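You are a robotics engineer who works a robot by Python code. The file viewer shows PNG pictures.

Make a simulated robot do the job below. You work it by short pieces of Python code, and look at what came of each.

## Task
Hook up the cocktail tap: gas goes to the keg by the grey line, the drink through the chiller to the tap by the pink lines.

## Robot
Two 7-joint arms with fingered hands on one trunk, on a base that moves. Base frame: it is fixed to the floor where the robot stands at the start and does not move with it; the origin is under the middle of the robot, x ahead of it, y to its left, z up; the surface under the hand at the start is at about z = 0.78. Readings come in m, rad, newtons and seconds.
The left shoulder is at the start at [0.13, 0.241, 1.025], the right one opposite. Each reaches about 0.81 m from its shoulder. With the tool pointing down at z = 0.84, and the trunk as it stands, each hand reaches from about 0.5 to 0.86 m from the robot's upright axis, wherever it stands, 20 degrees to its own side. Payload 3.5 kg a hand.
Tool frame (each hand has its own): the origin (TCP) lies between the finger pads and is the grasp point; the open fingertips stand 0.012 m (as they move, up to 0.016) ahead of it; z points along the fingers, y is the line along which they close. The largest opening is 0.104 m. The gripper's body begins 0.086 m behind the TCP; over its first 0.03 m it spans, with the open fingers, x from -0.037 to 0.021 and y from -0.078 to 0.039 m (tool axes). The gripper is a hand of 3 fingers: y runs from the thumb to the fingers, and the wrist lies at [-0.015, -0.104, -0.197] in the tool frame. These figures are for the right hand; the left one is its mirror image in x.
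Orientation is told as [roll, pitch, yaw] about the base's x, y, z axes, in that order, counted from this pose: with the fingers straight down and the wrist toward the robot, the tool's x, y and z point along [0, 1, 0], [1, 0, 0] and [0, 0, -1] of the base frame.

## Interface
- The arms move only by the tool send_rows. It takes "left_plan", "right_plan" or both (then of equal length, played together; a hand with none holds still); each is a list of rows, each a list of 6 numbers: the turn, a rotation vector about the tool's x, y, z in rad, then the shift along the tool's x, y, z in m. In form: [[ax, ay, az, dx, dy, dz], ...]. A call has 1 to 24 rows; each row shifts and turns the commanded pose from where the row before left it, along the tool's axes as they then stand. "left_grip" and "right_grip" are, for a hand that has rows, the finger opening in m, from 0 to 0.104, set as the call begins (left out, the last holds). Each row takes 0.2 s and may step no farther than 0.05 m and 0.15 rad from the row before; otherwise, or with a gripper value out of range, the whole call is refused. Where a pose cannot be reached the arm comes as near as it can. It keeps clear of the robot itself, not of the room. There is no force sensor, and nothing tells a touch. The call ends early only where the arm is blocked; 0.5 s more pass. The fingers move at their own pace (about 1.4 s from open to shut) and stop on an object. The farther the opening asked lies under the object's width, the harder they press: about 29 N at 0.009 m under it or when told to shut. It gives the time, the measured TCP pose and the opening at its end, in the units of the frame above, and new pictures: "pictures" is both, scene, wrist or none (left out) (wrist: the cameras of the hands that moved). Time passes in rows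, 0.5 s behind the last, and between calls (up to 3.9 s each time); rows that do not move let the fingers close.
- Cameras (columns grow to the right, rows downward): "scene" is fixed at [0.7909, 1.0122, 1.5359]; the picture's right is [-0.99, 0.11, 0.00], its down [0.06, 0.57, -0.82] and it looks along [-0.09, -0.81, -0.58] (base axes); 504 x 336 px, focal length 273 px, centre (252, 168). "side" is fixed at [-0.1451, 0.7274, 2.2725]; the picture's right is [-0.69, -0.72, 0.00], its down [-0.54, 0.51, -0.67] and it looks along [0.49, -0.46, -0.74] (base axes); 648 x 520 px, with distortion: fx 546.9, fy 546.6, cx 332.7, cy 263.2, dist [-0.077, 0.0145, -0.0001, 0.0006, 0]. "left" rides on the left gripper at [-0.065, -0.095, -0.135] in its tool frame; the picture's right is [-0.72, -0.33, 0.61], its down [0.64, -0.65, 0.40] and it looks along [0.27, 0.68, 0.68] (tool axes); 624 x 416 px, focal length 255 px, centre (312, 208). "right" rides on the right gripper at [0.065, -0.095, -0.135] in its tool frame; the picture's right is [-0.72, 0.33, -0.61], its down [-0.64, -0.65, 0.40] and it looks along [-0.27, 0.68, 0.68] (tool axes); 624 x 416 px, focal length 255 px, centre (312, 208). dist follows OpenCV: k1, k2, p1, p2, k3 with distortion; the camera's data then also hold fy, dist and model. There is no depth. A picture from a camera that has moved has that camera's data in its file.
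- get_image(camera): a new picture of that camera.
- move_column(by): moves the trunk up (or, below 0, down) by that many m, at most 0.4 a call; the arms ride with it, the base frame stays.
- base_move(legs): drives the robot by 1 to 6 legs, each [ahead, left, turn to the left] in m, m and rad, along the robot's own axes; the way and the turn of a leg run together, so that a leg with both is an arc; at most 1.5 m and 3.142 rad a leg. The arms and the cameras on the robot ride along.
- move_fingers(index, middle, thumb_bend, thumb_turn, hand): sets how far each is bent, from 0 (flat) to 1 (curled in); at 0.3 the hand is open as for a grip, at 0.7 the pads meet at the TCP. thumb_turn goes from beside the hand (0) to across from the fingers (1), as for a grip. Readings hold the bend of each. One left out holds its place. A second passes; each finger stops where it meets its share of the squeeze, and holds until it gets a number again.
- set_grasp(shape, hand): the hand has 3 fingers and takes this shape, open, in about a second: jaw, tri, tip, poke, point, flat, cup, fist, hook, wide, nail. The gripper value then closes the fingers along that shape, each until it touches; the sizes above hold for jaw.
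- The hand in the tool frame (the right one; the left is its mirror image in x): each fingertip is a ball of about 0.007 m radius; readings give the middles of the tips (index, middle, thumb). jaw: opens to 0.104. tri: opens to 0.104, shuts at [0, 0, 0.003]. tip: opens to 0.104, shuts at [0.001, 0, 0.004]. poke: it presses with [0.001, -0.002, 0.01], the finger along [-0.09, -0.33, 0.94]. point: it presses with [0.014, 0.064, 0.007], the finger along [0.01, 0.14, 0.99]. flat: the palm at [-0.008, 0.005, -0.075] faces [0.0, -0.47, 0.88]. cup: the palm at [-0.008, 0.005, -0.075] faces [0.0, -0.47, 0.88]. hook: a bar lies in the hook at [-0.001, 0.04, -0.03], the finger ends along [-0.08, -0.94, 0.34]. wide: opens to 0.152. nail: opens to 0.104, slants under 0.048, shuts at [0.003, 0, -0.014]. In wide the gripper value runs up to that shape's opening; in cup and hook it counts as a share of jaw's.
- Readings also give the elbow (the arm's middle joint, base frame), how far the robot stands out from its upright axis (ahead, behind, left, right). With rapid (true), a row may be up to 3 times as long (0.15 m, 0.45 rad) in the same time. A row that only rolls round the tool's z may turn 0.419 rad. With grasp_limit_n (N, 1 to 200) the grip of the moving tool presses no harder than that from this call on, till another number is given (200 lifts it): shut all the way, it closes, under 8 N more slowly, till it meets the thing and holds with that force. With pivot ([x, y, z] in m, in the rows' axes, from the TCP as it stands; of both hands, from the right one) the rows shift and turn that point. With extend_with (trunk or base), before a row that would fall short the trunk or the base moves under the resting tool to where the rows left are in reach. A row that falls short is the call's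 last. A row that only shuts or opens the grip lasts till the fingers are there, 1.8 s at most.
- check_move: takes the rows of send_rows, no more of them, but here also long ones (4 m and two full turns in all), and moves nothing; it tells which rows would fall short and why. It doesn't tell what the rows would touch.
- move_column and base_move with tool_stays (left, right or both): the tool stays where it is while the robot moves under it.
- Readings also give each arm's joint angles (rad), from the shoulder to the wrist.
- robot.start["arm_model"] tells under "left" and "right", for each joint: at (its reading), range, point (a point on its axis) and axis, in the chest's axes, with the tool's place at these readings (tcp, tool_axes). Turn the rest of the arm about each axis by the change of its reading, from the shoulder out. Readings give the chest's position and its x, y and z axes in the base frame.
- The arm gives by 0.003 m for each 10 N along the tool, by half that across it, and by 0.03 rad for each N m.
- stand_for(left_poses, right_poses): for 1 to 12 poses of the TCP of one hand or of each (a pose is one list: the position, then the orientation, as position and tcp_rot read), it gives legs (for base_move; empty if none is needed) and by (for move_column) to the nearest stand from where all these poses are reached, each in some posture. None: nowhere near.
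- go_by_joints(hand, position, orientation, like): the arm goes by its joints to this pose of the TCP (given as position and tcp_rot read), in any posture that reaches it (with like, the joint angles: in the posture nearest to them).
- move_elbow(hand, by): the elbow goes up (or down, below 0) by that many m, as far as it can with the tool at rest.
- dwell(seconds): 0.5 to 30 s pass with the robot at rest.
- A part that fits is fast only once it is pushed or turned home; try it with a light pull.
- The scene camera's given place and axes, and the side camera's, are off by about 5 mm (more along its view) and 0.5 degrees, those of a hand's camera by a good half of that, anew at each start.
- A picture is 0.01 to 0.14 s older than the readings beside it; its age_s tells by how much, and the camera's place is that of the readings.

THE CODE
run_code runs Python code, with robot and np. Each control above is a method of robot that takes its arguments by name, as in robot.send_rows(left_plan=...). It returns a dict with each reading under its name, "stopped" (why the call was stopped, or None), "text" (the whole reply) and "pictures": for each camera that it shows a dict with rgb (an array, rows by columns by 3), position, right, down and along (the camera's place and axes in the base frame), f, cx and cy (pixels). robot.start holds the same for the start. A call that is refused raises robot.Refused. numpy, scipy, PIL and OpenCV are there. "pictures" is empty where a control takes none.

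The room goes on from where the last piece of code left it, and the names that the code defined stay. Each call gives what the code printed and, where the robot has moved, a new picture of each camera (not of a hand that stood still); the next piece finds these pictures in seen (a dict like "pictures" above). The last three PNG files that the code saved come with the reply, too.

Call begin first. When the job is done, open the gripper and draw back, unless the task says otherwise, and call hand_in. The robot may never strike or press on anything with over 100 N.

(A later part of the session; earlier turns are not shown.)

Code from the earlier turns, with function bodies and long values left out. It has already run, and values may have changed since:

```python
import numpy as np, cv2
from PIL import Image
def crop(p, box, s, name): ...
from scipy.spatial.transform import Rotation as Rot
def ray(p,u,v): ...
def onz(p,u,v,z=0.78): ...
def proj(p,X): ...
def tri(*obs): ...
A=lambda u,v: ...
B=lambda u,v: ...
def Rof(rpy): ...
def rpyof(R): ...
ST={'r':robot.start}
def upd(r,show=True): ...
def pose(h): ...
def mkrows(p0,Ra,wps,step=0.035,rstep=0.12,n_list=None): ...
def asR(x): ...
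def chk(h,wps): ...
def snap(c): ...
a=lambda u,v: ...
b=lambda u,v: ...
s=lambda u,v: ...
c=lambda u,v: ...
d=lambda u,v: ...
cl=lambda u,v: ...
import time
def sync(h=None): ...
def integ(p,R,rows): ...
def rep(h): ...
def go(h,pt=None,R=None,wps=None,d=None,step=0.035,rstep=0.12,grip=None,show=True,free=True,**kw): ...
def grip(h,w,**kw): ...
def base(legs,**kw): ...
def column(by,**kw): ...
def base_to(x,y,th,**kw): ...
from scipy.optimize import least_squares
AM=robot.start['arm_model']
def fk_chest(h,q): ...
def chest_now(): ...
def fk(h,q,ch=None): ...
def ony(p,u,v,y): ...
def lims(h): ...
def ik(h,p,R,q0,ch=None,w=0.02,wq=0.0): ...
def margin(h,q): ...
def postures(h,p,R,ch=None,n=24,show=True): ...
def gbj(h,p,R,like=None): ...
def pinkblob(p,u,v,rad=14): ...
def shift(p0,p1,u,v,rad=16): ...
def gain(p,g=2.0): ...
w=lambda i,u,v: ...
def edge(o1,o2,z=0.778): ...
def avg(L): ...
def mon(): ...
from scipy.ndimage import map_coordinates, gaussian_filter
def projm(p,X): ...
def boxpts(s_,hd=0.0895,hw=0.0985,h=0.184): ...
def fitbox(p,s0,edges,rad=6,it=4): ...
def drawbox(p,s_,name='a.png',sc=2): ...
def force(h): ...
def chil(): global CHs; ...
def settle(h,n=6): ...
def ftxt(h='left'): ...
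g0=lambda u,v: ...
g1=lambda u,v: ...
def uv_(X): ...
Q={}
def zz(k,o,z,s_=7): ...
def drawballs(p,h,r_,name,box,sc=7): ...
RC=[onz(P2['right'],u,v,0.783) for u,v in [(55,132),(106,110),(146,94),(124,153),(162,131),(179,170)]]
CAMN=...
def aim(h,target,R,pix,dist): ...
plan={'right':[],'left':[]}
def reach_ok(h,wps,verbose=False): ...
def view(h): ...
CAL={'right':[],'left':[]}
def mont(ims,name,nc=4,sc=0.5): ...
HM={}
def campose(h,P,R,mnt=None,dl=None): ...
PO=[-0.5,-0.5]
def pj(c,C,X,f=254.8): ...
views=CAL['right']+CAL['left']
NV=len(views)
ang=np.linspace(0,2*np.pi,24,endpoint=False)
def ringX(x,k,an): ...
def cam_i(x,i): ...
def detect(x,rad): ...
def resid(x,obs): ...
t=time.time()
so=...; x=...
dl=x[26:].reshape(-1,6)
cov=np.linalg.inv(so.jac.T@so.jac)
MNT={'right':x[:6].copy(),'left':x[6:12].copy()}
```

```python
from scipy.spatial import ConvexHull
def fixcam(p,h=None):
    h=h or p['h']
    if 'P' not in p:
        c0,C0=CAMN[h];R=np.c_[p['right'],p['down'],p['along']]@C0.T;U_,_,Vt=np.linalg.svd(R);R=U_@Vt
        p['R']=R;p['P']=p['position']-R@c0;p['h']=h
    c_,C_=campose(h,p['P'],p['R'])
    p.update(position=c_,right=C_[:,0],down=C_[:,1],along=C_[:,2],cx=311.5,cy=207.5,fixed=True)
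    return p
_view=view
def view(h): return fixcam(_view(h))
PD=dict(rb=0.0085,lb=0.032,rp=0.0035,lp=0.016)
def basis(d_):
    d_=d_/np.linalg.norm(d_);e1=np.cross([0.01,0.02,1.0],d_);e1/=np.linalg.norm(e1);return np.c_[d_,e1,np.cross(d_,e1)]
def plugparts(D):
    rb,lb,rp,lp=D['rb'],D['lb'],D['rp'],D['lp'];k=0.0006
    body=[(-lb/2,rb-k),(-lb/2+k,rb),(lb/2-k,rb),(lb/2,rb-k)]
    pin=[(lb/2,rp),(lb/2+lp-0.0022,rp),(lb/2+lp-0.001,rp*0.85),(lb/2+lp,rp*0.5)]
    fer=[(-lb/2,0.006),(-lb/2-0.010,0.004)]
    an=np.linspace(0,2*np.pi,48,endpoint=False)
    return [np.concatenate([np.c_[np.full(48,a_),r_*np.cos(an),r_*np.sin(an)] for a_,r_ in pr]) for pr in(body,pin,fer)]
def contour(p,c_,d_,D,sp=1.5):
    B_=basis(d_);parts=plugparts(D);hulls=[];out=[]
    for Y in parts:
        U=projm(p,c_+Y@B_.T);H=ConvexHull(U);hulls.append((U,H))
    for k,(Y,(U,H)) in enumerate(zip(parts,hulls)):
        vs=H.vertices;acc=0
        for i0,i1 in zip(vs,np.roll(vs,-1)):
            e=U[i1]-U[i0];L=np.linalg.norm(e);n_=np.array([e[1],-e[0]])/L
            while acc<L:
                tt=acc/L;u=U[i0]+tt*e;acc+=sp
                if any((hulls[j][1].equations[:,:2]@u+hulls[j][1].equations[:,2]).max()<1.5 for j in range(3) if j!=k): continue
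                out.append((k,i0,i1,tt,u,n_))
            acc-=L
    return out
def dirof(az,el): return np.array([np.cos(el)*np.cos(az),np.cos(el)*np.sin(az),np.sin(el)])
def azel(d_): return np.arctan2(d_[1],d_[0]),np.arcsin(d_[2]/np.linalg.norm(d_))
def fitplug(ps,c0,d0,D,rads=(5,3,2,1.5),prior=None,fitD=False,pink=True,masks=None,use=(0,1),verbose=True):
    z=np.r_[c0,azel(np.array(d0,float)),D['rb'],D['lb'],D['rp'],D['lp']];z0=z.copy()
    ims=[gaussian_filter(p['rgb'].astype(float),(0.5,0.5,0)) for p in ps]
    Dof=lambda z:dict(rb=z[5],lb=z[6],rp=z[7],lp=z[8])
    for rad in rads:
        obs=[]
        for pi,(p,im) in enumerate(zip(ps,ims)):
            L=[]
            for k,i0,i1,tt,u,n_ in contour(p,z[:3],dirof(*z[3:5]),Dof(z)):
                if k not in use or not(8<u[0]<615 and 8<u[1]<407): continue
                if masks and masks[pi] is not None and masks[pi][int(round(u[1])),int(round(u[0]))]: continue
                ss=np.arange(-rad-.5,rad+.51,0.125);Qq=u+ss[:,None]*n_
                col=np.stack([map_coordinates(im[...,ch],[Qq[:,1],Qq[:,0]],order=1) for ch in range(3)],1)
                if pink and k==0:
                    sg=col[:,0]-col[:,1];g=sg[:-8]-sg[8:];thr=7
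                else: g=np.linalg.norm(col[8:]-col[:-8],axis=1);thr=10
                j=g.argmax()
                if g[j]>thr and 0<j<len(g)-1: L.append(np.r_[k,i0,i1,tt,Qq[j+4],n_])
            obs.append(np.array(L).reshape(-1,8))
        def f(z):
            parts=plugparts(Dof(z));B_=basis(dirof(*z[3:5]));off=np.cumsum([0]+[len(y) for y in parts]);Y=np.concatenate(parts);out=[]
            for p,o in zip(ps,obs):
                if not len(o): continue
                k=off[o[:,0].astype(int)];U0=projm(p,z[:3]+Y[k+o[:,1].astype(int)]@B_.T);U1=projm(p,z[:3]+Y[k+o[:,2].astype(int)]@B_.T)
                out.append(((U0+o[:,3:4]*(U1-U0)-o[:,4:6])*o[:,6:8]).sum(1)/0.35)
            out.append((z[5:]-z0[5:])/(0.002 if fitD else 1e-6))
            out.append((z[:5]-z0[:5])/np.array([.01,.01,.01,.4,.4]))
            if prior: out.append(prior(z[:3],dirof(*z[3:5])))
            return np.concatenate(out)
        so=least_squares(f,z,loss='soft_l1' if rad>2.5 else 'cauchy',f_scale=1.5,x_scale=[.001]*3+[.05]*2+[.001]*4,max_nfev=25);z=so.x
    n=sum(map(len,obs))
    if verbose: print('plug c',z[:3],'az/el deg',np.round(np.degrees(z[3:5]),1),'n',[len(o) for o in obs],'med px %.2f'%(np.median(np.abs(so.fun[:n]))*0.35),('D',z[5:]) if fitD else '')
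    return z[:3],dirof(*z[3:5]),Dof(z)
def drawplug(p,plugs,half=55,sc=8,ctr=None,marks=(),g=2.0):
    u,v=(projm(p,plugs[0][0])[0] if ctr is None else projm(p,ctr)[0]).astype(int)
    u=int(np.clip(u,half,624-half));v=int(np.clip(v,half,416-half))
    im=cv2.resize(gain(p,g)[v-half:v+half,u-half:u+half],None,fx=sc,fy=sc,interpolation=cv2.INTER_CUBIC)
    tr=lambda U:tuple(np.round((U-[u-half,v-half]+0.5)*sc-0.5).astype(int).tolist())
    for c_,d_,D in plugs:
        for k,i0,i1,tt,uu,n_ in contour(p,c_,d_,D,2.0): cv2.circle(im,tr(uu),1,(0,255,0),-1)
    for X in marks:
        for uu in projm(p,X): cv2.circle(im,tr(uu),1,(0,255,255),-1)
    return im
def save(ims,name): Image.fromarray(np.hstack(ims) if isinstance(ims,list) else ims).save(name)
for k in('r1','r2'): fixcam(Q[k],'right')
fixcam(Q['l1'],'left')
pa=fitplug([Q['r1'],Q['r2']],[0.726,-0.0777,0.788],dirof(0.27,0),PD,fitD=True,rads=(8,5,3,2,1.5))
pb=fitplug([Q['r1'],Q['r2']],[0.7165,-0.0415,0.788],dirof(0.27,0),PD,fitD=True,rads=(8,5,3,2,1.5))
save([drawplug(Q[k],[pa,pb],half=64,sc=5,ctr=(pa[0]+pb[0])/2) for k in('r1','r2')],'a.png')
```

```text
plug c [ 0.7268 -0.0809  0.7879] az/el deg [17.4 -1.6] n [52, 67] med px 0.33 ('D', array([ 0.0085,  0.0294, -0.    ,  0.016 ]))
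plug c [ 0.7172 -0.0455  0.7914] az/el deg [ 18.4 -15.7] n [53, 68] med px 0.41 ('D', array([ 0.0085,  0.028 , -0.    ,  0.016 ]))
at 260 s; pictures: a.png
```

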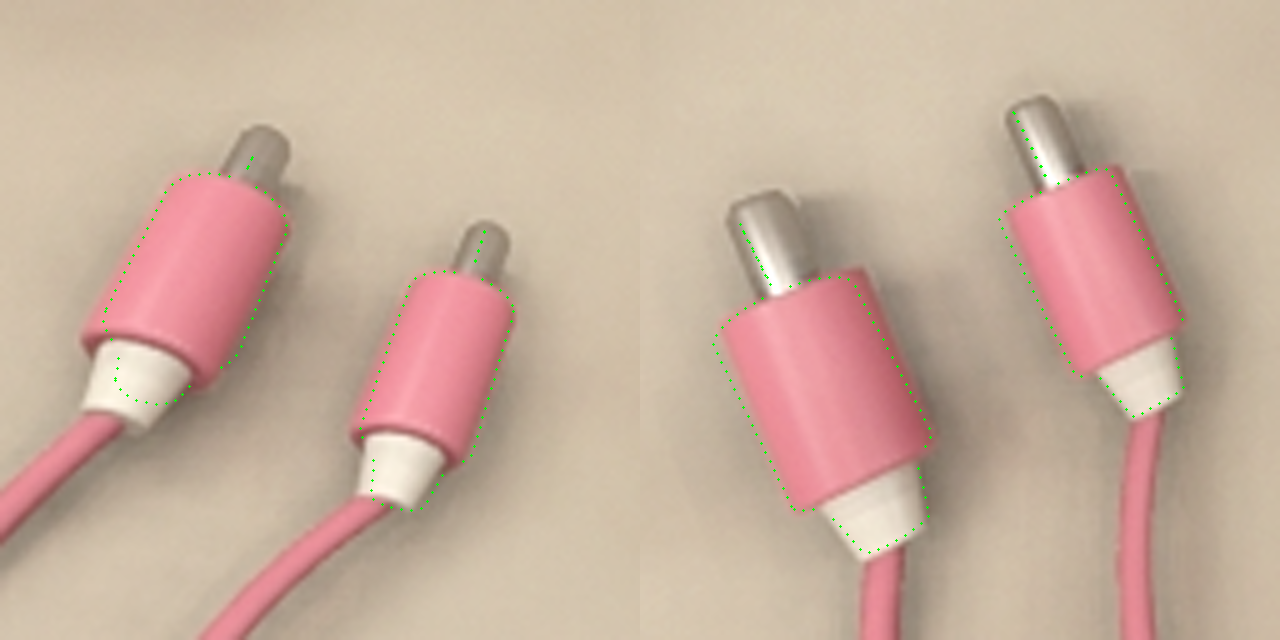

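```python
def fitplug(ps,c0,d0,D,rads=(6,4,2.5,1.25,1.0),prior=None,fitD=False,pink=True,masks=None,verbose=True,sig=0.0006,pinrad=1.3,fer=False):
    nv=len(ps);z=np.r_[c0,azel(np.array(d0,float)),D['rb'],D['lb'],D['rp'],D['lp'],np.zeros(3*nv)];z0=z.copy()
    ims=[gaussian_filter(p['rgb'].astype(float),(0.5,0.5,0)) for p in ps]
    Dof=lambda z:dict(rb=z[5],lb=z[6],rp=z[7],lp=z[8])
    for rad in rads:
        obs=[]
        for pi,(p,im) in enumerate(zip(ps,ims)):
            L=[]
            for k,i0,i1,tt,u,n_ in contour(p,z[:3]+z[9+3*pi:12+3*pi],dirof(*z[3:5]),Dof(z)):
                if (k==2 and not fer) or (k==1 and rad>pinrad) or not(8<u[0]<615 and 8<u[1]<407): continue
                if masks and masks[pi] is not None and masks[pi][int(round(u[1])),int(round(u[0]))]: continue
                ss=np.arange(-rad-.5,rad+.51,0.125);Qq=u+ss[:,None]*n_
                col=np.stack([map_coordinates(im[...,ch],[Qq[:,1],Qq[:,0]],order=1) for ch in range(3)],1)
                if pink and k==0:
                    sg=col[:,0]-col[:,1];g=sg[:-8]-sg[8:];thr=7
                else: g=np.linalg.norm(col[8:]-col[:-8],axis=1);thr=9
                j=g.argmax()
                if g[j]>thr and 0<j<len(g)-1: L.append(np.r_[k,i0,i1,tt,Qq[j+4],n_])
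            obs.append(np.array(L).reshape(-1,8))
        def f(z):
            parts=plugparts(Dof(z));B_=basis(dirof(*z[3:5]));off=np.cumsum([0]+[len(y) for y in parts]);Y=np.concatenate(parts);out=[]
            for pi,(p,o) in enumerate(zip(ps,obs)):
                if not len(o): continue
                cc=z[:3]+z[9+3*pi:12+3*pi]
                k=off[o[:,0].astype(int)];U0=projm(p,cc+Y[k+o[:,1].astype(int)]@B_.T);U1=projm(p,cc+Y[k+o[:,2].astype(int)]@B_.T)
                e=((U0+o[:,3:4]*(U1-U0)-o[:,4:6])*o[:,6:8]).sum(1)/0.35;s_=max(1.2,rad*0.8)
                out.append(np.sign(e)*s_*np.sqrt(np.log1p((e/s_)**2)))
            out.append((z[5:9]-z0[5:9])/(0.001 if fitD else 1e-6))
            out.append((z[:5]-z0[:5])/np.array([.01,.01,.01,.4,.4]))
            out.append(z[9:]/(sig if nv>1 else 1e-6))
            if prior: out.append(np.atleast_1d(prior(z[:3],dirof(*z[3:5]))))
            return np.concatenate(out)
        so=least_squares(f,z,x_scale=[.001]*3+[.05]*2+[.001]*(4+3*nv),max_nfev=20);z=so.x
    n=sum(map(len,obs));fitplug.off=z[9:].reshape(-1,3)
    if verbose: print('plug c',z[:3],'az/el deg',np.round(np.degrees(z[3:5]),1),'n',[(int((o[:,0]==0).sum()),int((o[:,0]==1).sum())) for o in obs],'med px %.2f'%(np.median(np.abs(so.fun[:n]))*0.35),('D',z[5:9]) if fitD else '',np.round(fitplug.off*1000,1).tolist() if nv>1 else '')
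    return z[:3],dirof(*z[3:5]),Dof(z)
ontable=lambda c_,d_:np.r_[(c_[2]-0.7885)/0.0003,d_[2]/0.01]
PD=dict(rb=0.0085,lb=0.030,rp=0.0037,lp=0.016)
ims=[]
for k in('r1','r2'):
    pa=fitplug([Q[k]],[0.726,-0.08,0.788],dirof(0.27,0),PD,fitD=True,prior=ontable,rads=(8,5,3,1.25,1.25,1))
    pb=fitplug([Q[k]],[0.7165,-0.044,0.788],dirof(0.27,0),PD,fitD=True,prior=ontable,rads=(8,5,3,1.25,1.25,1))
    ims.append(drawplug(Q[k],[pa,pb],half=64,sc=5,ctr=(pa[0]+pb[0])/2))
save(ims,'a.png')
fitplug([Q['r1'],Q['r2']],*pa);fitplug([Q['r1'],Q['r2']],*pb)
GD=dict(rb=0.0085,lb=0.030,rp=0.0028,lp=0.016)
ga=fitplug([Q['l1']],[0.538,0.337,0.788],dirof(np.pi+0.1,0),GD,fitD=True,prior=ontable,pink=False,rads=(4,3,1.25,1.25,1))
gb=fitplug([Q['l1']],[0.535,0.374,0.788],dirof(np.pi+0.1,0),GD,fitD=True,prior=ontable,pink=False,rads=(4,3,1.25,1.25,1))
save(drawplug(Q['l1'],[ga,gb],half=48,sc=10,ctr=(ga[0]+gb[0])/2,g=1.6),'b.png')
```

```text
plug c [ 0.7257 -0.0806  0.7885] az/el deg [14.6 -0.1] n [(55, 19)] med px 0.20 ('D', array([0.0087, 0.03  , 0.0039, 0.016 ])) 
plug c [ 0.7163 -0.045   0.7885] az/el deg [14.5 -0. ] n [(64, 19)] med px 0.13 ('D', array([0.0088, 0.0301, 0.0039, 0.0161])) 
plug c [ 0.7269 -0.0815  0.7885] az/el deg [14.6 -0. ] n [(55, 28)] med px 0.14 ('D', array([0.0087, 0.0295, 0.004 , 0.0161])) 
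plug c [ 0.7177 -0.0461  0.7885] az/el deg [14.7  0. ] n [(67, 25)] med px 0.17 ('D', array([0.0088, 0.0296, 0.0039, 0.0161])) 
plug c [ 0.7263 -0.081   0.7888] az/el deg [14.5 -0.4] n [(53, 20), (55, 28)] med px 0.15  [[-0.6, 0.5, -0.0], [0.6, -0.5, 0.0]]
plug c [ 0.7171 -0.0455  0.7883] az/el deg [14.6 -0.3] n [(62, 19), (67, 24)] med px 0.15  [[-0.6, 0.6, 0.0], [0.6, -0.6, -0.0]]
plug c [0.5377 0.3376 0.7885] az/el deg [-173.4    0.1] n [(42, 11)] med px 0.12 ('D', array([0.0091, 0.0296, 0.0019, 0.0152])) 
plug c [0.5336 0.3752 0.7885] az/el deg [-173.7   -0. ] n [(40, 12)] med px 0.05 ('D', array([0.0089, 0.0298, 0.0021, 0.0159]))
at 260 s; pictures: a.png, b.png
```

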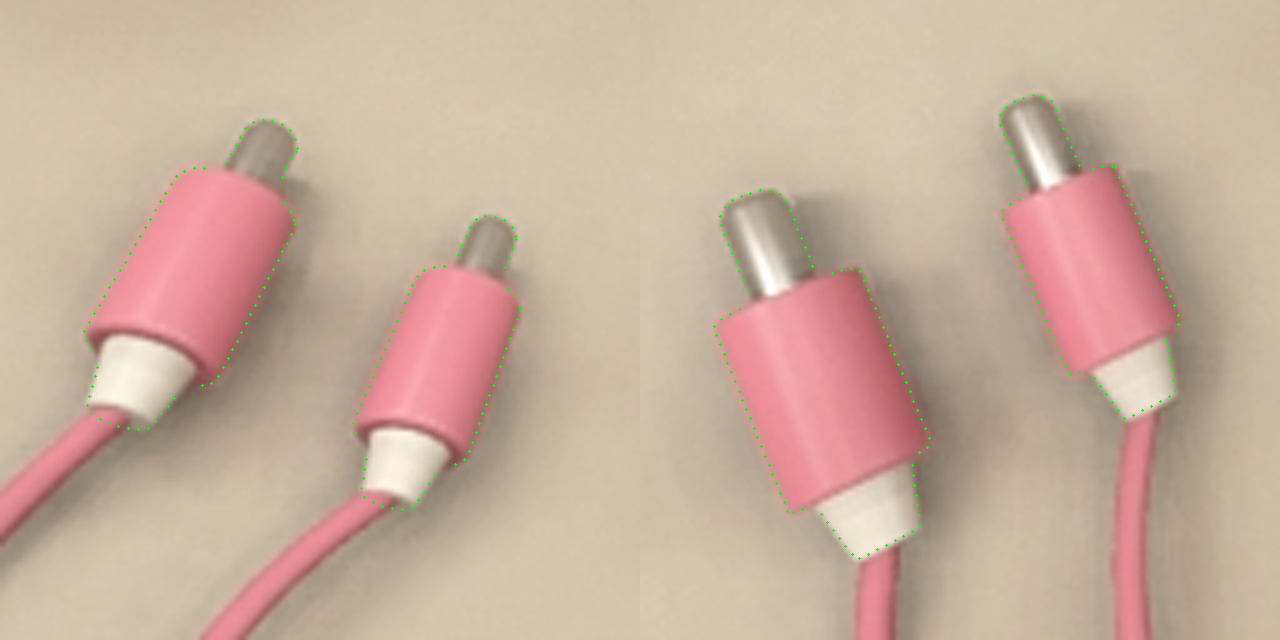

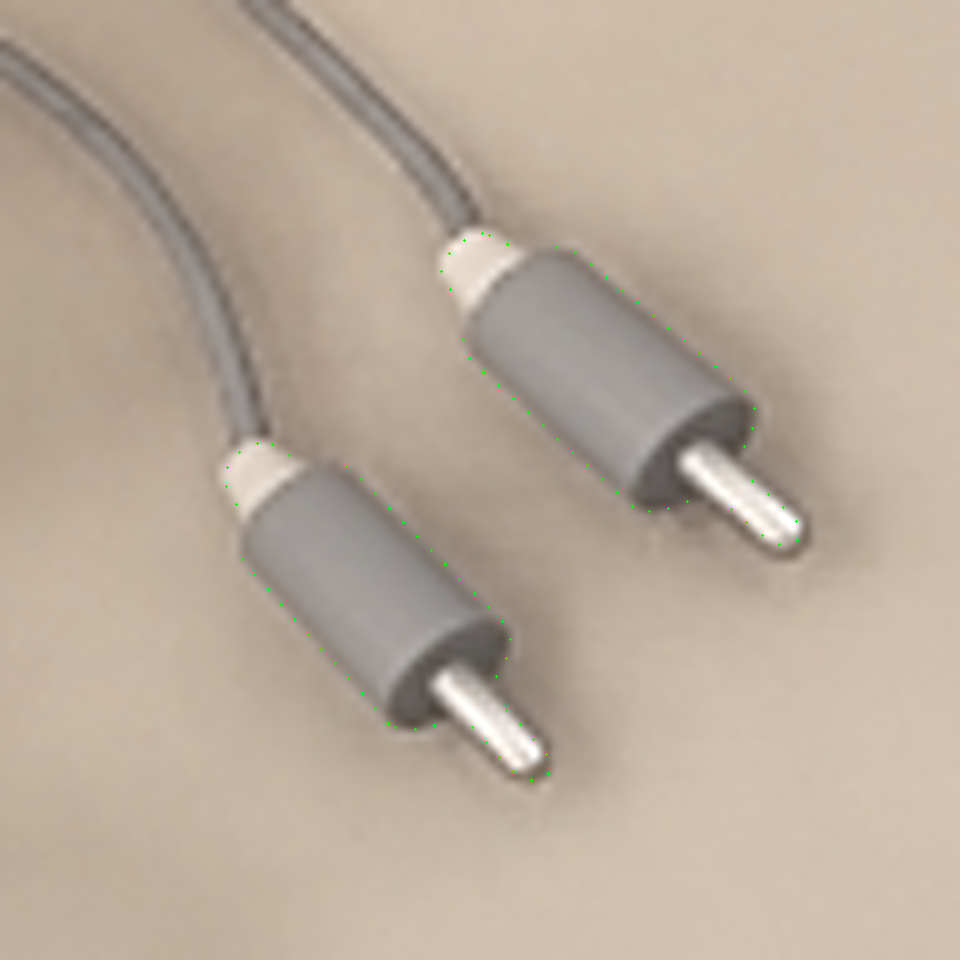

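```python
PD=dict(rb=0.0088,lb=0.030,rp=0.0039,lp=0.016);GD=dict(rb=0.009,lb=0.030,rp=0.003,lp=0.016)
ZT=0.780
ontable=lambda c_,d_:np.r_[(c_[2]-0.789)/0.0003,d_[2]/0.01]
print('plate corner',onz(Q['r1'],37,263,0.783))
Q['l2']=view('left')
crop(gain(Q['l2'],1.7),(200,230,460,416),4,'a.png')
fixcam(Q['r0'],'right');fixcam(Q['l0'],'left')
crop(gain(Q['r0'],1.7),(20,150,240,320),5,'b.png')
crop(gain(Q['l0'],1.7),(380,140,540,280),6,'c.png')
def graspR(h,mode,psi,tau,rho=0.0,el=0.0):
    # psi: heading of the pin; tau: lean back; rho: lean to the left of the pin's direction
    wl=(h=='left')==(mode=='B')   # wrist on the left
    Rg=Rof([0,0,-np.pi/2 if wl else np.pi/2])
    return Rot.from_euler('z',psi).as_matrix()@Rot.from_euler('y',-el).as_matrix()@Rot.from_euler('x',-rho).as_matrix()@Rot.from_euler('y',-tau).as_matrix()@Rg
print(graspR('left','B',0,0.26));print(graspR('right','B',0,0.26));print(graspR('left','B',0,0,0.3))
def chest_at(x,y,th,zc=1.031):
    pit=np.interp(zc,[0.905,1.031,1.18,1.4],[0.45,0.311,0.15,0.0]);dx=np.interp(zc,[0.905,1.031,1.18,1.4],[0.15,0.108,0.052,0.0])
    Rz=Rot.from_euler('z',th).as_matrix()
    return np.array([x,y,0])+Rz@np.array([dx,0,zc]),Rz@Rot.from_euler('y',pit).as_matrix()
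print('R-B at plug a');o=postures('right',[0.726,-0.081,0.792],graspR('right','B',0.253,0.26),chest_at(0.05,-0.08,-0.06),n=14)
print('L-B at plug b');o=postures('left',[0.72,-0.12,0.792],graspR('left','B',0.253,0.26),chest_at(0.05,-0.08,-0.06),n=14)
```

```text
plate corner [ 0.6471 -0.0355  0.783 ]
[[ 0.9664  0.      0.2571]
 [ 0.     -1.      0.    ]
 [ 0.2571  0.     -0.9664]]
[[-0.9664  0.      0.2571]
 [ 0.      1.      0.    ]
 [-0.2571  0.     -0.9664]]
[[ 1.      0.      0.    ]
 [ 0.     -0.9553 -0.2955]
 [-0.      0.2955 -0.9553]]
R-B at plug a
[ 1.77 -0.03 -1.43  0.57 -1.16  1.19  1.64] margin 0.37 elbow [ 0.46 -0.31  1.  ]
[ 1.7  -0.05 -1.16  0.58  1.7  -1.27 -1.47] margin 0.35 elbow [ 0.46 -0.3   0.98]
L-B at plug b
[ 1.61  0.26 -1.24  1.26  1.24 -1.04 -0.42] margin 0.67 elbow [0.48 0.19 0.95]
[ 1.55  0.24 -1.14  1.26 -1.97  1.1   2.69] margin 0.31 elbow [0.48 0.18 0.94]
[ 1.88  0.29 -1.7   1.26 -1.57  0.76  2.78] margin 0.22 elbow [0.49 0.19 1.02]
at 260 s; pictures: a.png, b.png, c.png
```

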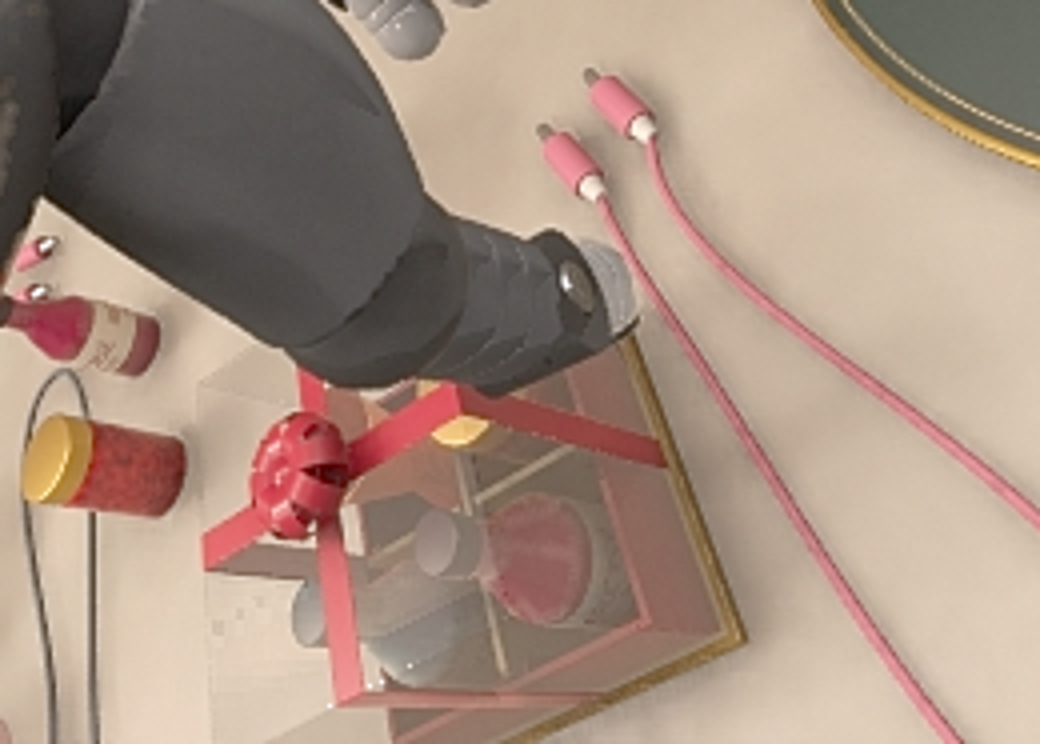

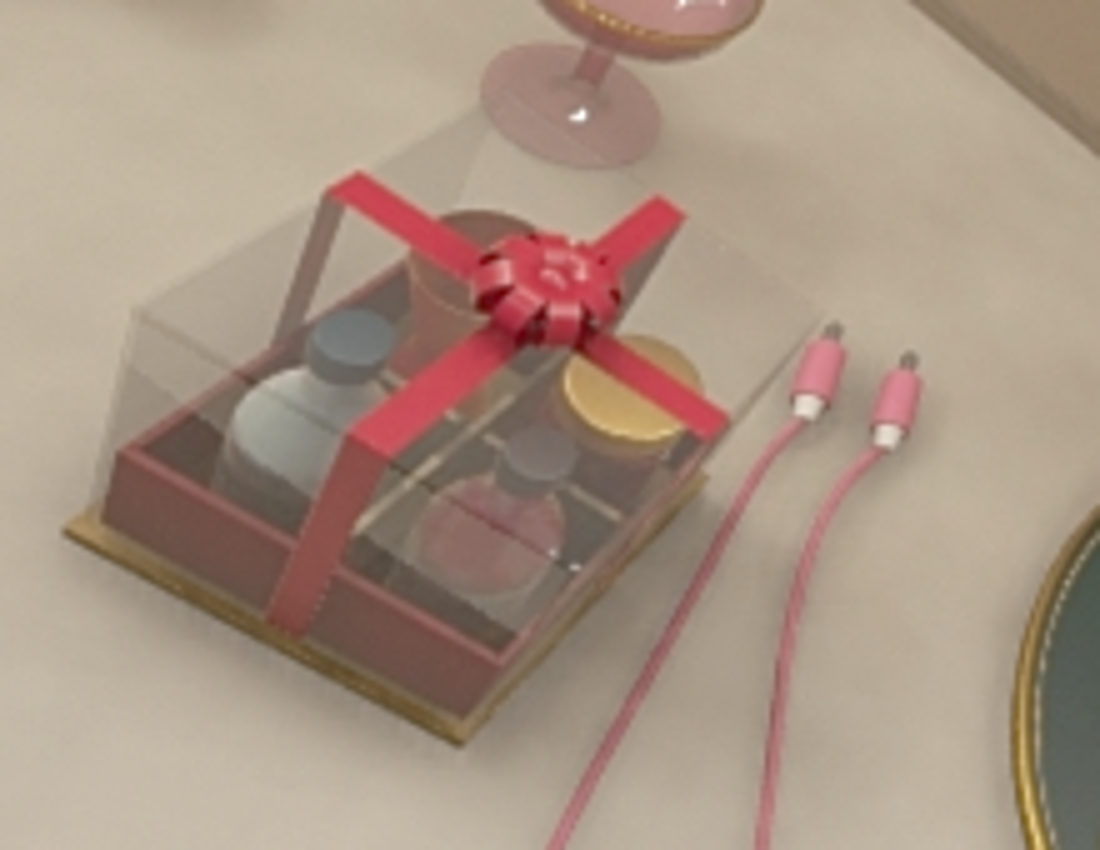

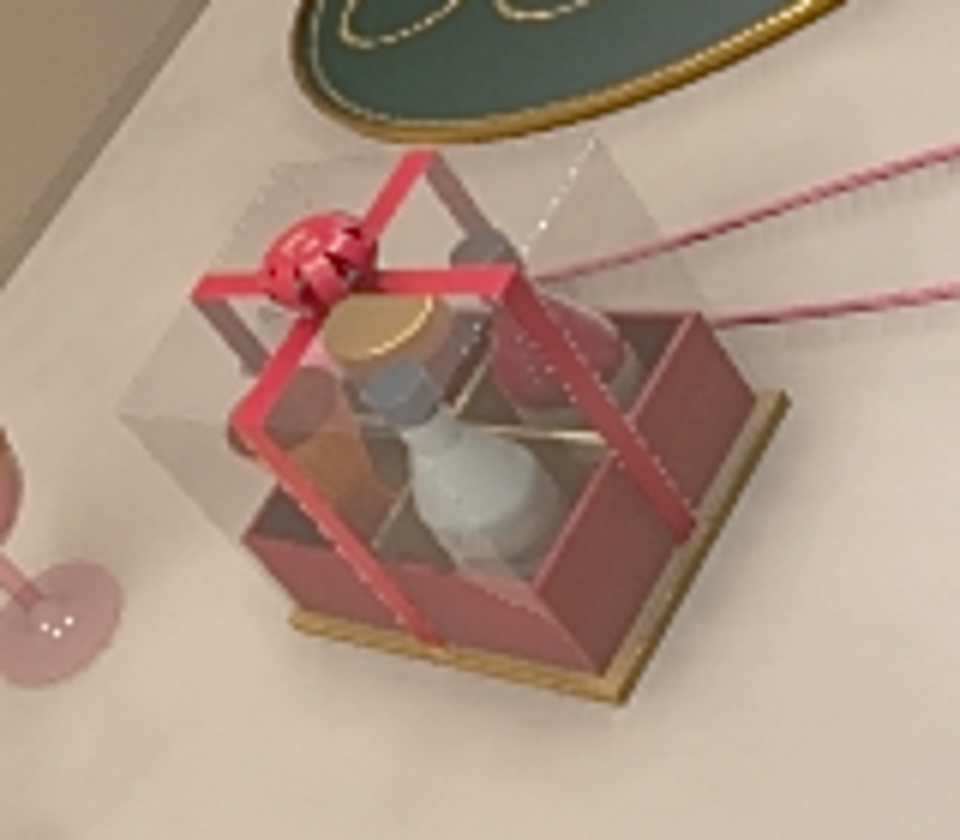

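```python
r0=lambda u,v:(Q['r0'],20+u/5-.5,150+v/5-.5);l0=lambda u,v:(Q['l0'],380+u/6-.5,140+v/6-.5)
for n,(a_,b_) in dict(right=((718,428),(427,152)),back=((670,207),(198,288)),front=((368,443),(507,280)),left=((345,182),(248,420)),bow=((560,265),(310,240))).items(): print(n,*tri(r0(*a_),l0(*b_)))
grip('left',0.018)
HV=[]
Ro=[0,-0.65,1.1]
pr_=aim('right',[0.56,-0.22,1.10],Ro,(250,100),0.36);print(pr_)
go('left',[0.60,-0.22,1.0],[0,0,-0.0])
if reach_ok('right',[(pr_,Ro)]): go('right',pr_,Ro)
```

```text
right [ 0.5855 -0.0297  0.9146] [0.0, 0.0]
back [0.6513 0.0284 0.9142] [0.0009, 0.0009]
front [0.5283 0.0358 0.9161] [0.0008, 0.0008]
left [0.5929 0.0923 0.916 ] [0.0006, 0.0006]
bow [0.5885 0.0323 0.9384] [0.0013, 0.0013]
left at [ 0.5444 -0.1485  1.0591] [-0.003, -0.098, -0.001] meas-cmd mm [ 0.3 -0.3 -0.2] rot [ 0.     0.001 -0.   ] open 0.0163 bend [0.64, 0.63, 0.63, 1.0] elb [0.3186, 0.1142, 1.1677] q [2.531, 0.812, -1.604, 1.943, 1.457, -1.536, 1.185] t 261.5
  tips [[-0.006, 0.015, 0.0038], [0.0108, 0.0159, 0.0042], [0.0003, -0.0157, 0.0026]]
[ 0.5797 -0.4522  1.0467]
left at [ 0.6034 -0.2187  1.0013] [0.001, 0.001, -0.001] meas-cmd mm [3.4 1.3 1.3] rot [ 0.001  0.001 -0.001] open 0.018 bend [0.63, 0.63, 0.63, 1.0] elb [0.3729, 0.0403, 1.1523] q [2.361, 0.536, -1.67, 1.651, 1.401, -1.44, 1.189] t 262.7
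right right hand would fall short: row 5, 6 (row 5: joint 7 at its end (1 is at the shoulder); short by 0.02 m and 0.14 rad; another posture of the arm reaches the last pose; with extend_with the robot looks for a place from which the rows are in reach)
at 263 s; pictures: scene, left, side
```

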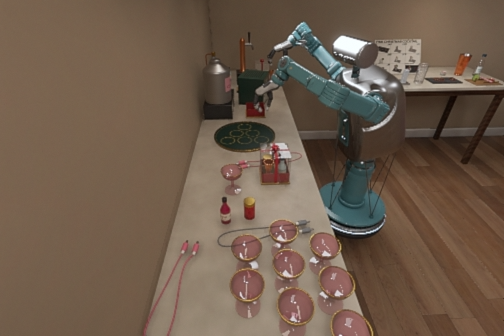

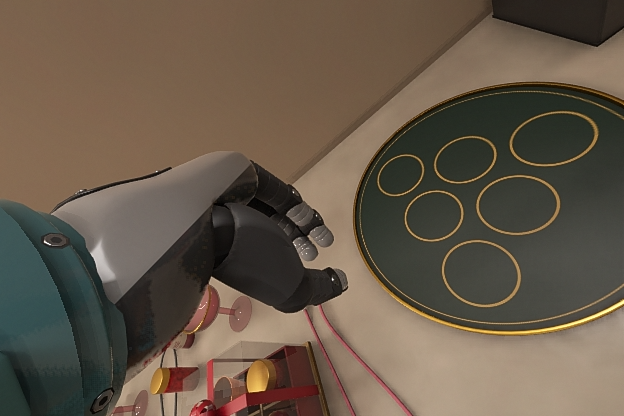

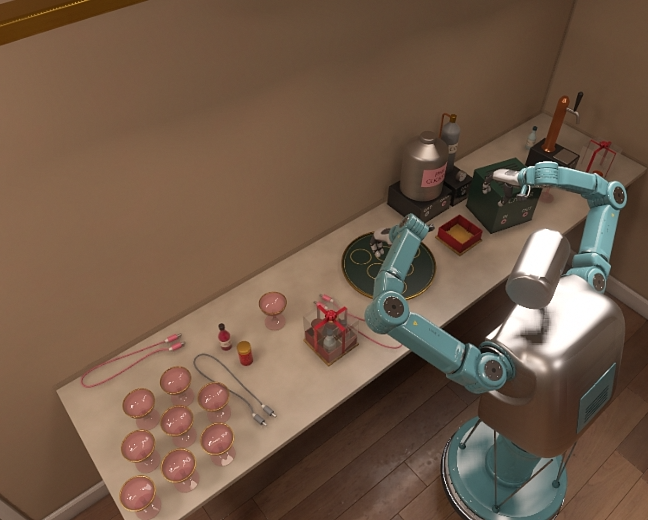

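```python
o=postures('right',[0.46,-0.56,1.12],[0,-0.4,0.7],n=16)
```

```text
[ 1.97  1.17 -0.78  2.    1.82 -1.3   0.21] margin 0.51 elbow [ 0.21 -0.83  1.06]
[ 0.46  2.32  0.2   2.   -0.23  0.6   2.55] margin 0.24 elbow [ 0.07 -0.77  1.24]
[ 1.87  1.12 -0.65  2.   -1.37  1.36 -2.92] margin 0.09 elbow [ 0.22 -0.83  1.05]
[ 0.5   2.57  0.01  2.   -2.85 -0.61 -1.05] margin 0.00 elbow [ 0.06 -0.72  1.28]
[-0.66  1.88  1.73  2.   -1.18  1.09 -3.  ] margin 0.00 elbow [ 0.17 -0.84  1.1 ]
at 263 s; pictures: none, as the robot has not moved
```

```python
go('right',[0.46,-0.56,1.14],[0,-0.3,0.2],show=False)
gbj('right',[0.46,-0.56,1.14],[0,-0.4,0.7],[2.1,1.1,-1.0,2.0,1.82,-1.3,0.21])
if reach_ok('right',[(pr_,Ro)]): go('right',pr_,Ro)
def hv():
    go('left',d=[0,0,0],show=False);v=view('right');v['L']=pose('left');v['Lq']=ST['r']['left_joint angles'];v['ch']=chest_now();HV.append(v)
hv()
for p_,rr_ in (([0.60,-0.25,1.0],[0,0,-0.8]),([0.58,-0.27,1.0],[0,0,-1.5])):
    if reach_ok('left',[(p_,rr_)]): go('left',p_,rr_);hv()
for i,v in enumerate(HV): crop(gain(v,1.8),(80,0,420,280),3,'abc'[i]+'.png')
```

```text
right at [ 0.4604 -0.5604  1.14  ] [0.002, -0.399, 0.699] meas-cmd mm [0. 0. 0.] rot [0. 0. 0.] open 0.0495 bend [0.51, 0.51, 0.51, 1.0] elb [0.1546, -0.8302, 1.1334] q [2.868, 1.216, -1.817, 1.939, 2.096, -1.028, 0.077] t 268.5
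right at [ 0.5803 -0.4499  1.0481] [0.0, -0.655, 1.105] meas-cmd mm [0.6 2.3 1.4] rot [ 0.004 -0.002  0.005] open 0.0495 bend [0.51, 0.51, 0.51, 1.0] elb [0.2772, -0.7892, 1.0746] q [2.115, 0.92, -1.52, 1.653, 2.436, -0.642, -0.714] t 270.2
left at [ 0.6034 -0.251   1.0027] [0.003, -0.002, -0.799] meas-cmd mm [ 3.4 -1.   2.7] rot [ 0.001 -0.004  0.001] open 0.018 bend [0.63, 0.63, 0.63, 1.0] elb [0.3838, 0.0494, 1.119] q [2.203, 0.576, -1.489, 1.508, 1.676, -1.213, 0.25] t 272.3
left at [ 0.5812 -0.2704  1.    ] [-0.006, -0.001, -1.5] meas-cmd mm [ 1.2 -0.4  0. ] rot [-0.001  0.006 -0.   ] open 0.018 bend [0.63, 0.63, 0.63, 1.0] elb [0.4042, 0.0149, 1.0924] q [2.066, 0.452, -1.311, 1.234, 1.991, -1.414, -0.578] t 274.2
at 275 s; pictures: scene, right, left, side, a.png, b.png, c.png
```

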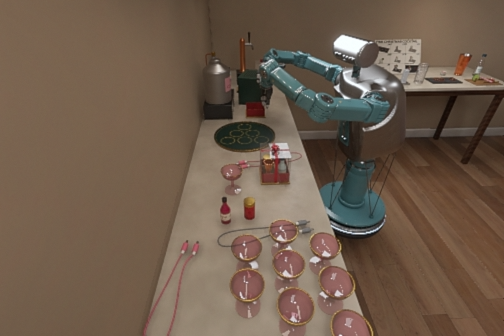

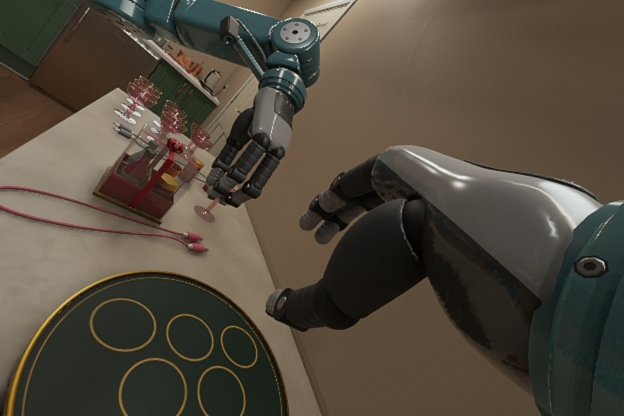

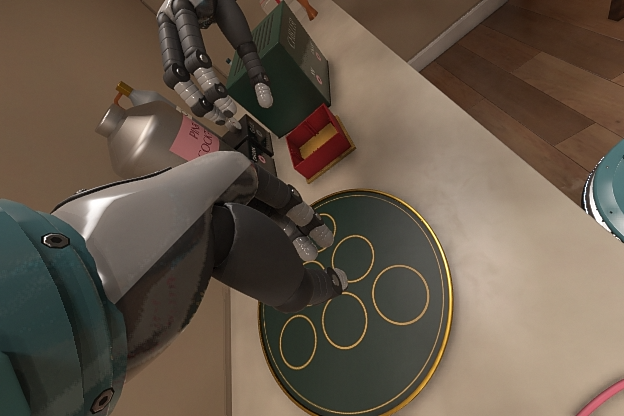

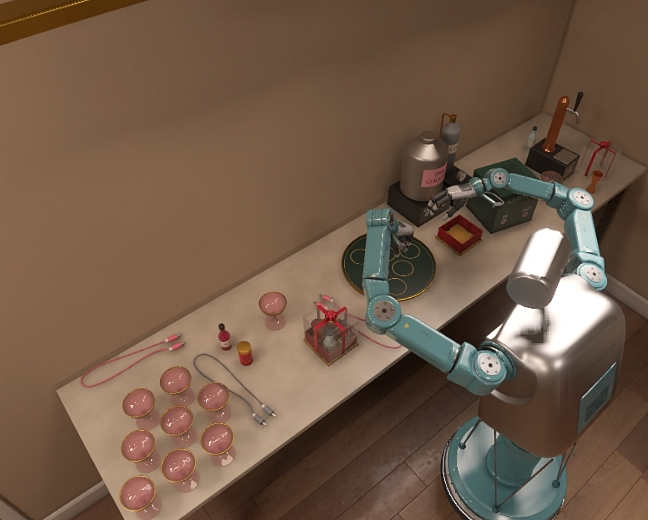

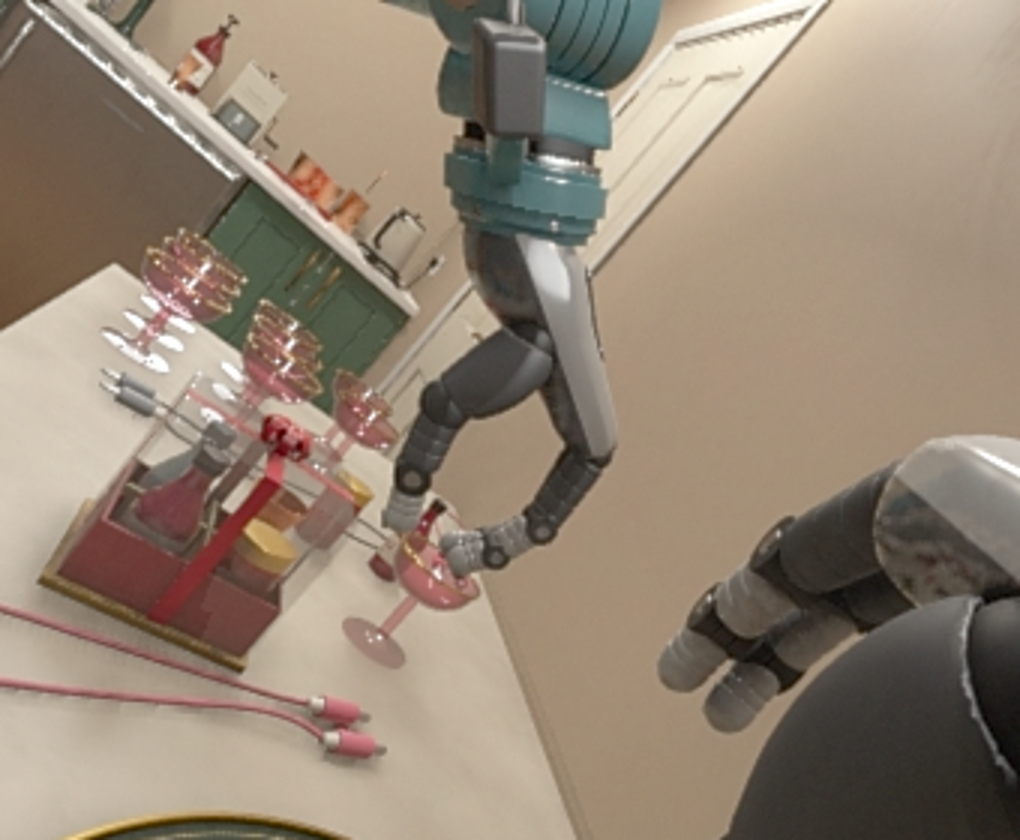

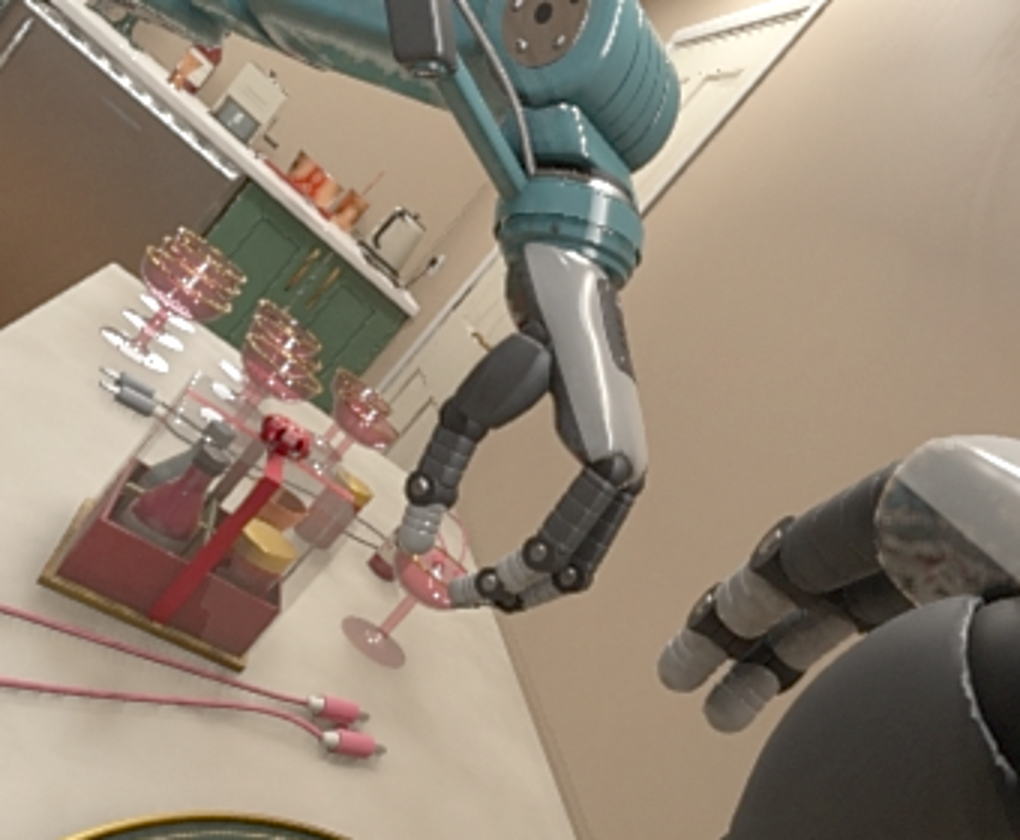

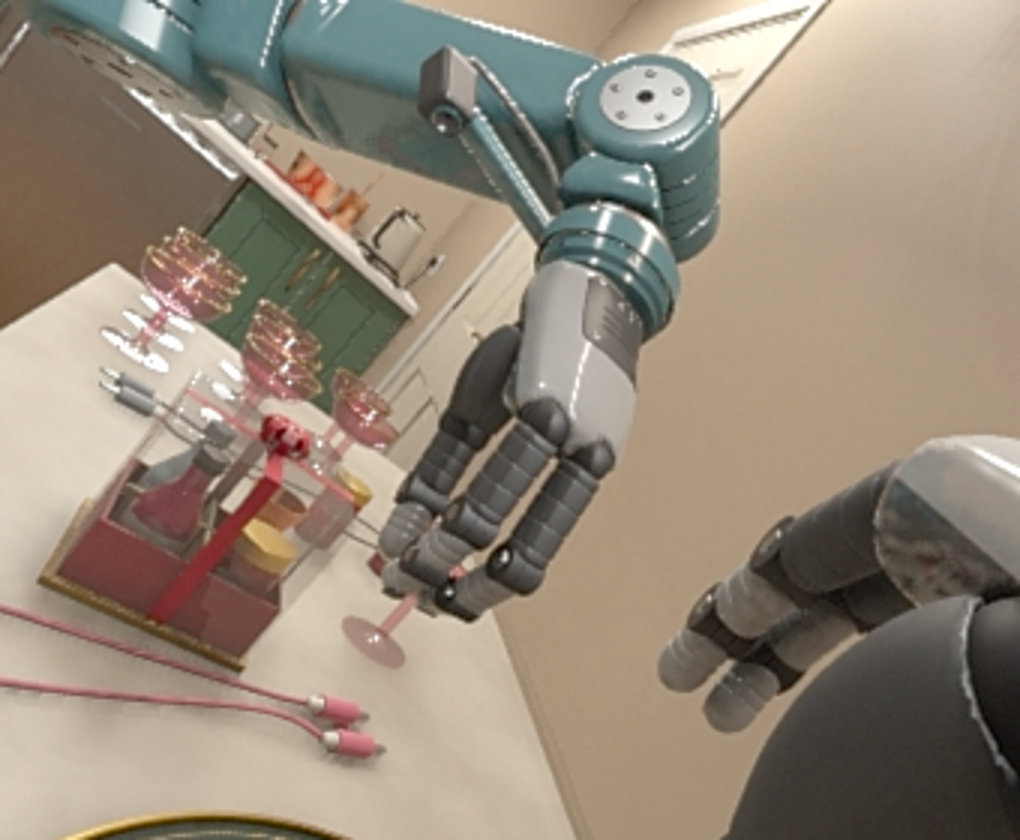

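```python
def intool(v):
    P,R=v['L'];p=dict(v);p['position']=R.T@(v['position']-P)
    for k in('right','down','along'): p[k]=R.T@v[k]
    return p
HT=[intool(v) for v in HV]
hp=lambda i,u,v:(HT[i],80+u/3-.5,v/3-.5)
for n,o in dict(iDIP=[hp(0,496,556),hp(1,487,583)],iPIP=[hp(0,541,529),hp(1,538,551)],mPIP=[hp(1,568,577),hp(2,502,560)],tIP=[hp(0,411,480),hp(1,419,488)],tMCP=[hp(0,442,402),hp(1,462,418),hp(2,460,432)],iMCP=[hp(0,590,447),hp(1,608,470),hp(2,542,420)],mMCP=[hp(1,625,475),hp(2,588,455)],cap=[hp(1,543,13),hp(2,645,96)],lens=[hp(1,432,68),hp(2,447,118)],camc=[hp(0,510,75),hp(2,448,80)],flange=[hp(0,525,195),hp(1,570,225),hp(2,610,265)],tCMC=[hp(0,530,350),hp(1,530,355),hp(2,520,345)]).items(): print(n,*tri(*o))
p_,R_,pts,axs=fk_chest('left',AM['left']['at']);print((pts-p_)@R_,axs@R_)
```

```text
iDIP [-0.0138  0.0242 -0.0091] [0.0012, 0.0012]
iPIP [-0.0151  0.0316 -0.0337] [0.0005, 0.0005]
mPIP [ 0.0042  0.0438 -0.031 ] [0.0007, 0.0007]
tIP [-0.0075 -0.0277 -0.0155] [0.0004, 0.0004]
tMCP [-0.0011 -0.0369 -0.0491] [0.0016, 0.0002, 0.0016]
iMCP [-0.0095  0.0267 -0.0783] [0.0018, 0.0025, 0.0016]
mMCP [ 0.0098  0.0307 -0.0801] [0.0003, 0.0003]
cap [-0.0015 -0.1219 -0.2069] [0.0107, 0.0107]
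lens [-0.0645 -0.0951 -0.1381] [0.0001, 0.0001]
camc [-0.0701 -0.1056 -0.1486] [0.0011, 0.0011]
flange [ 0.0113 -0.0615 -0.1416] [0.0043, 0.0011, 0.0036]
tCMC [-0.0111 -0.0272 -0.0916] [0.0014, 0.0021, 0.0007]
[[-0.1998 -0.2573  0.0042]
 [-0.1328 -0.2573  0.0042]
 [-0.0424 -0.2555  0.009 ]
 [ 0.1692 -0.2345 -0.0031]
 [ 0.135  -0.1851 -0.0749]
 [ 0.0151 -0.1045 -0.1972]
 [ 0.0151 -0.0714 -0.1534]] [[-1.      0.     -0.0001]
 [ 0.0001  0.9347 -0.3556]
 [-0.9984 -0.0202 -0.0532]
 [-0.0474  0.8122  0.5814]
 [ 0.6332 -0.4257  0.6464]
 [-0.755  -0.5237  0.3946]
 [ 0.0001 -0.6018 -0.7987]]
at 275 s; pictures: none, as the robot has not moved
```

```python
def caps(a_,b_,r0,r1=None,n=None):
    a_=np.array(a_,float);b_=np.array(b_,float);r1=r0 if r1 is None else r1
    n=n or max(2,int(np.linalg.norm(b_-a_)/(0.5*min(r0,r1)))+1);t_=np.linspace(0,1,n)[:,None]
    return np.c_[a_+t_*(b_-a_),r0+t_*(r1-r0)]
def handmodel(h,op=0.018):
    e=(op-0.018)/2
    P={}
    P['index']=np.r_[caps([-0.006,0.016+e,0.004],[-0.0075,0.0265+0.75*e,-0.009],0.007,0.008),caps([-0.0075,0.0265+.75*e,-0.009],[-0.009,0.036+.35*e,-0.033],0.008,0.0095),caps([-0.009,0.036+.35*e,-0.033],[-0.011,0.027,-0.078],0.0095,0.012)]
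    P['middle']=np.r_[caps([0.011,0.016+e,0.004],[0.012,0.029+.75*e,-0.008],0.007,0.008),caps([0.012,0.029+.75*e,-0.008],[0.0125,0.041+.35*e,-0.032],0.008,0.0095),caps([0.0125,0.041+.35*e,-0.032],[0.014,0.029,-0.080],0.0095,0.012)]
    P['thumb']=np.r_[caps([0,-0.016-e,0.003],[0,-0.028-.8*e,-0.016],0.0075,0.009),caps([0,-0.028-.8*e,-0.016],[-0.001,-0.037-.5*e,-0.049],0.009,0.011),caps([-0.001,-0.037-.5*e,-0.049],[-0.004,-0.031-.2*e,-0.072],0.011,0.016),caps([-0.004,-0.031-.2*e,-0.072],[-0.006,-0.024,-0.092],0.016,0.014)]
    P['palm']=np.r_[caps([-0.008,0.022,-0.085],[0.002,-0.04,-0.122],0.014,0.02),caps([0.014,0.024,-0.087],[0.02,-0.04,-0.122],0.014,0.02)]
    ax=np.array([0,-0.6018,-0.7987]);f0=np.array([0.015,-0.0714,-0.1534])
    ex=np.array([1.,0,0]);ey=np.cross(ax,ex)
    P['flange']=np.array([np.r_[f0+ax*s_+0.022*(np.cos(a_)*ex+np.sin(a_)*ey),0.012] for s_ in(-0.022,-0.008) for a_ in np.linspace(0,2*np.pi,12,endpoint=False)])
    P['camera']=np.r_[caps([-0.065,-0.096,-0.137],[-0.072,-0.110,-0.152],0.009,0.016),caps([-0.06,-0.10,-0.146],[-0.015,-0.065,-0.143],0.005)]
    if h=='right':
        for k in P: P[k][:,0]*=-1
    return P
def armmodel(h,q,ch):
    cp,cR=ch;p_,R_,pts,axs=fk_chest(h,q);pts=pts@cR.T+cp;axs=axs@cR.T
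    P={}
    P['wrist']=np.r_[caps(pts[5]-axs[5]*0.012,pts[5]+axs[5]*0.012,0.038),caps(pts[5],pts[6],0.036,0.03)]
    P['forearm']=caps(pts[3],pts[5],0.048,0.036)
    P['elbow']=caps(pts[3]-axs[3]*0.02,pts[3]+axs[3]*0.02,0.052)
    P['upper']=caps(pts[1],pts[3],0.055,0.05)
    return P
ims=[]
for v in HV:
    im=cv2.resize(gain(v,1.8)[0:230,100:340],None,fx=3,fy=3,interpolation=cv2.INTER_CUBIC);P,R=v['L']
    Sx=np.concatenate(list(handmodel('left').values()));Sx=np.c_[P+Sx[:,:3]@R.T,Sx[:,3]]
    Sx=np.r_[Sx,np.concatenate(list(armmodel('left',v['Lq'],v['ch']).values()))]
    m=np.zeros(im.shape[:2],np.uint8);U=projm(v,Sx[:,:3]);z=(Sx[:,:3]-v['position'])@v['along']
    for u,zz_,r_ in zip(U,z,Sx[:,3]):
        if zz_>0.05: cv2.circle(m,tuple(((u-[100,0]+.5)*3).astype(int).tolist()),int(r_*254.8/zz_*3),1,-1)
    cs,_=cv2.findContours(m,cv2.RETR_LIST,cv2.CHAIN_APPROX_NONE);cv2.drawContours(im,cs,-1,(255,255,0),1);ims.append(im)
save(ims[:2],'a.png');save(ims[2],'b.png')
```

```text
at 275 s; pictures: a.png, b.png
```

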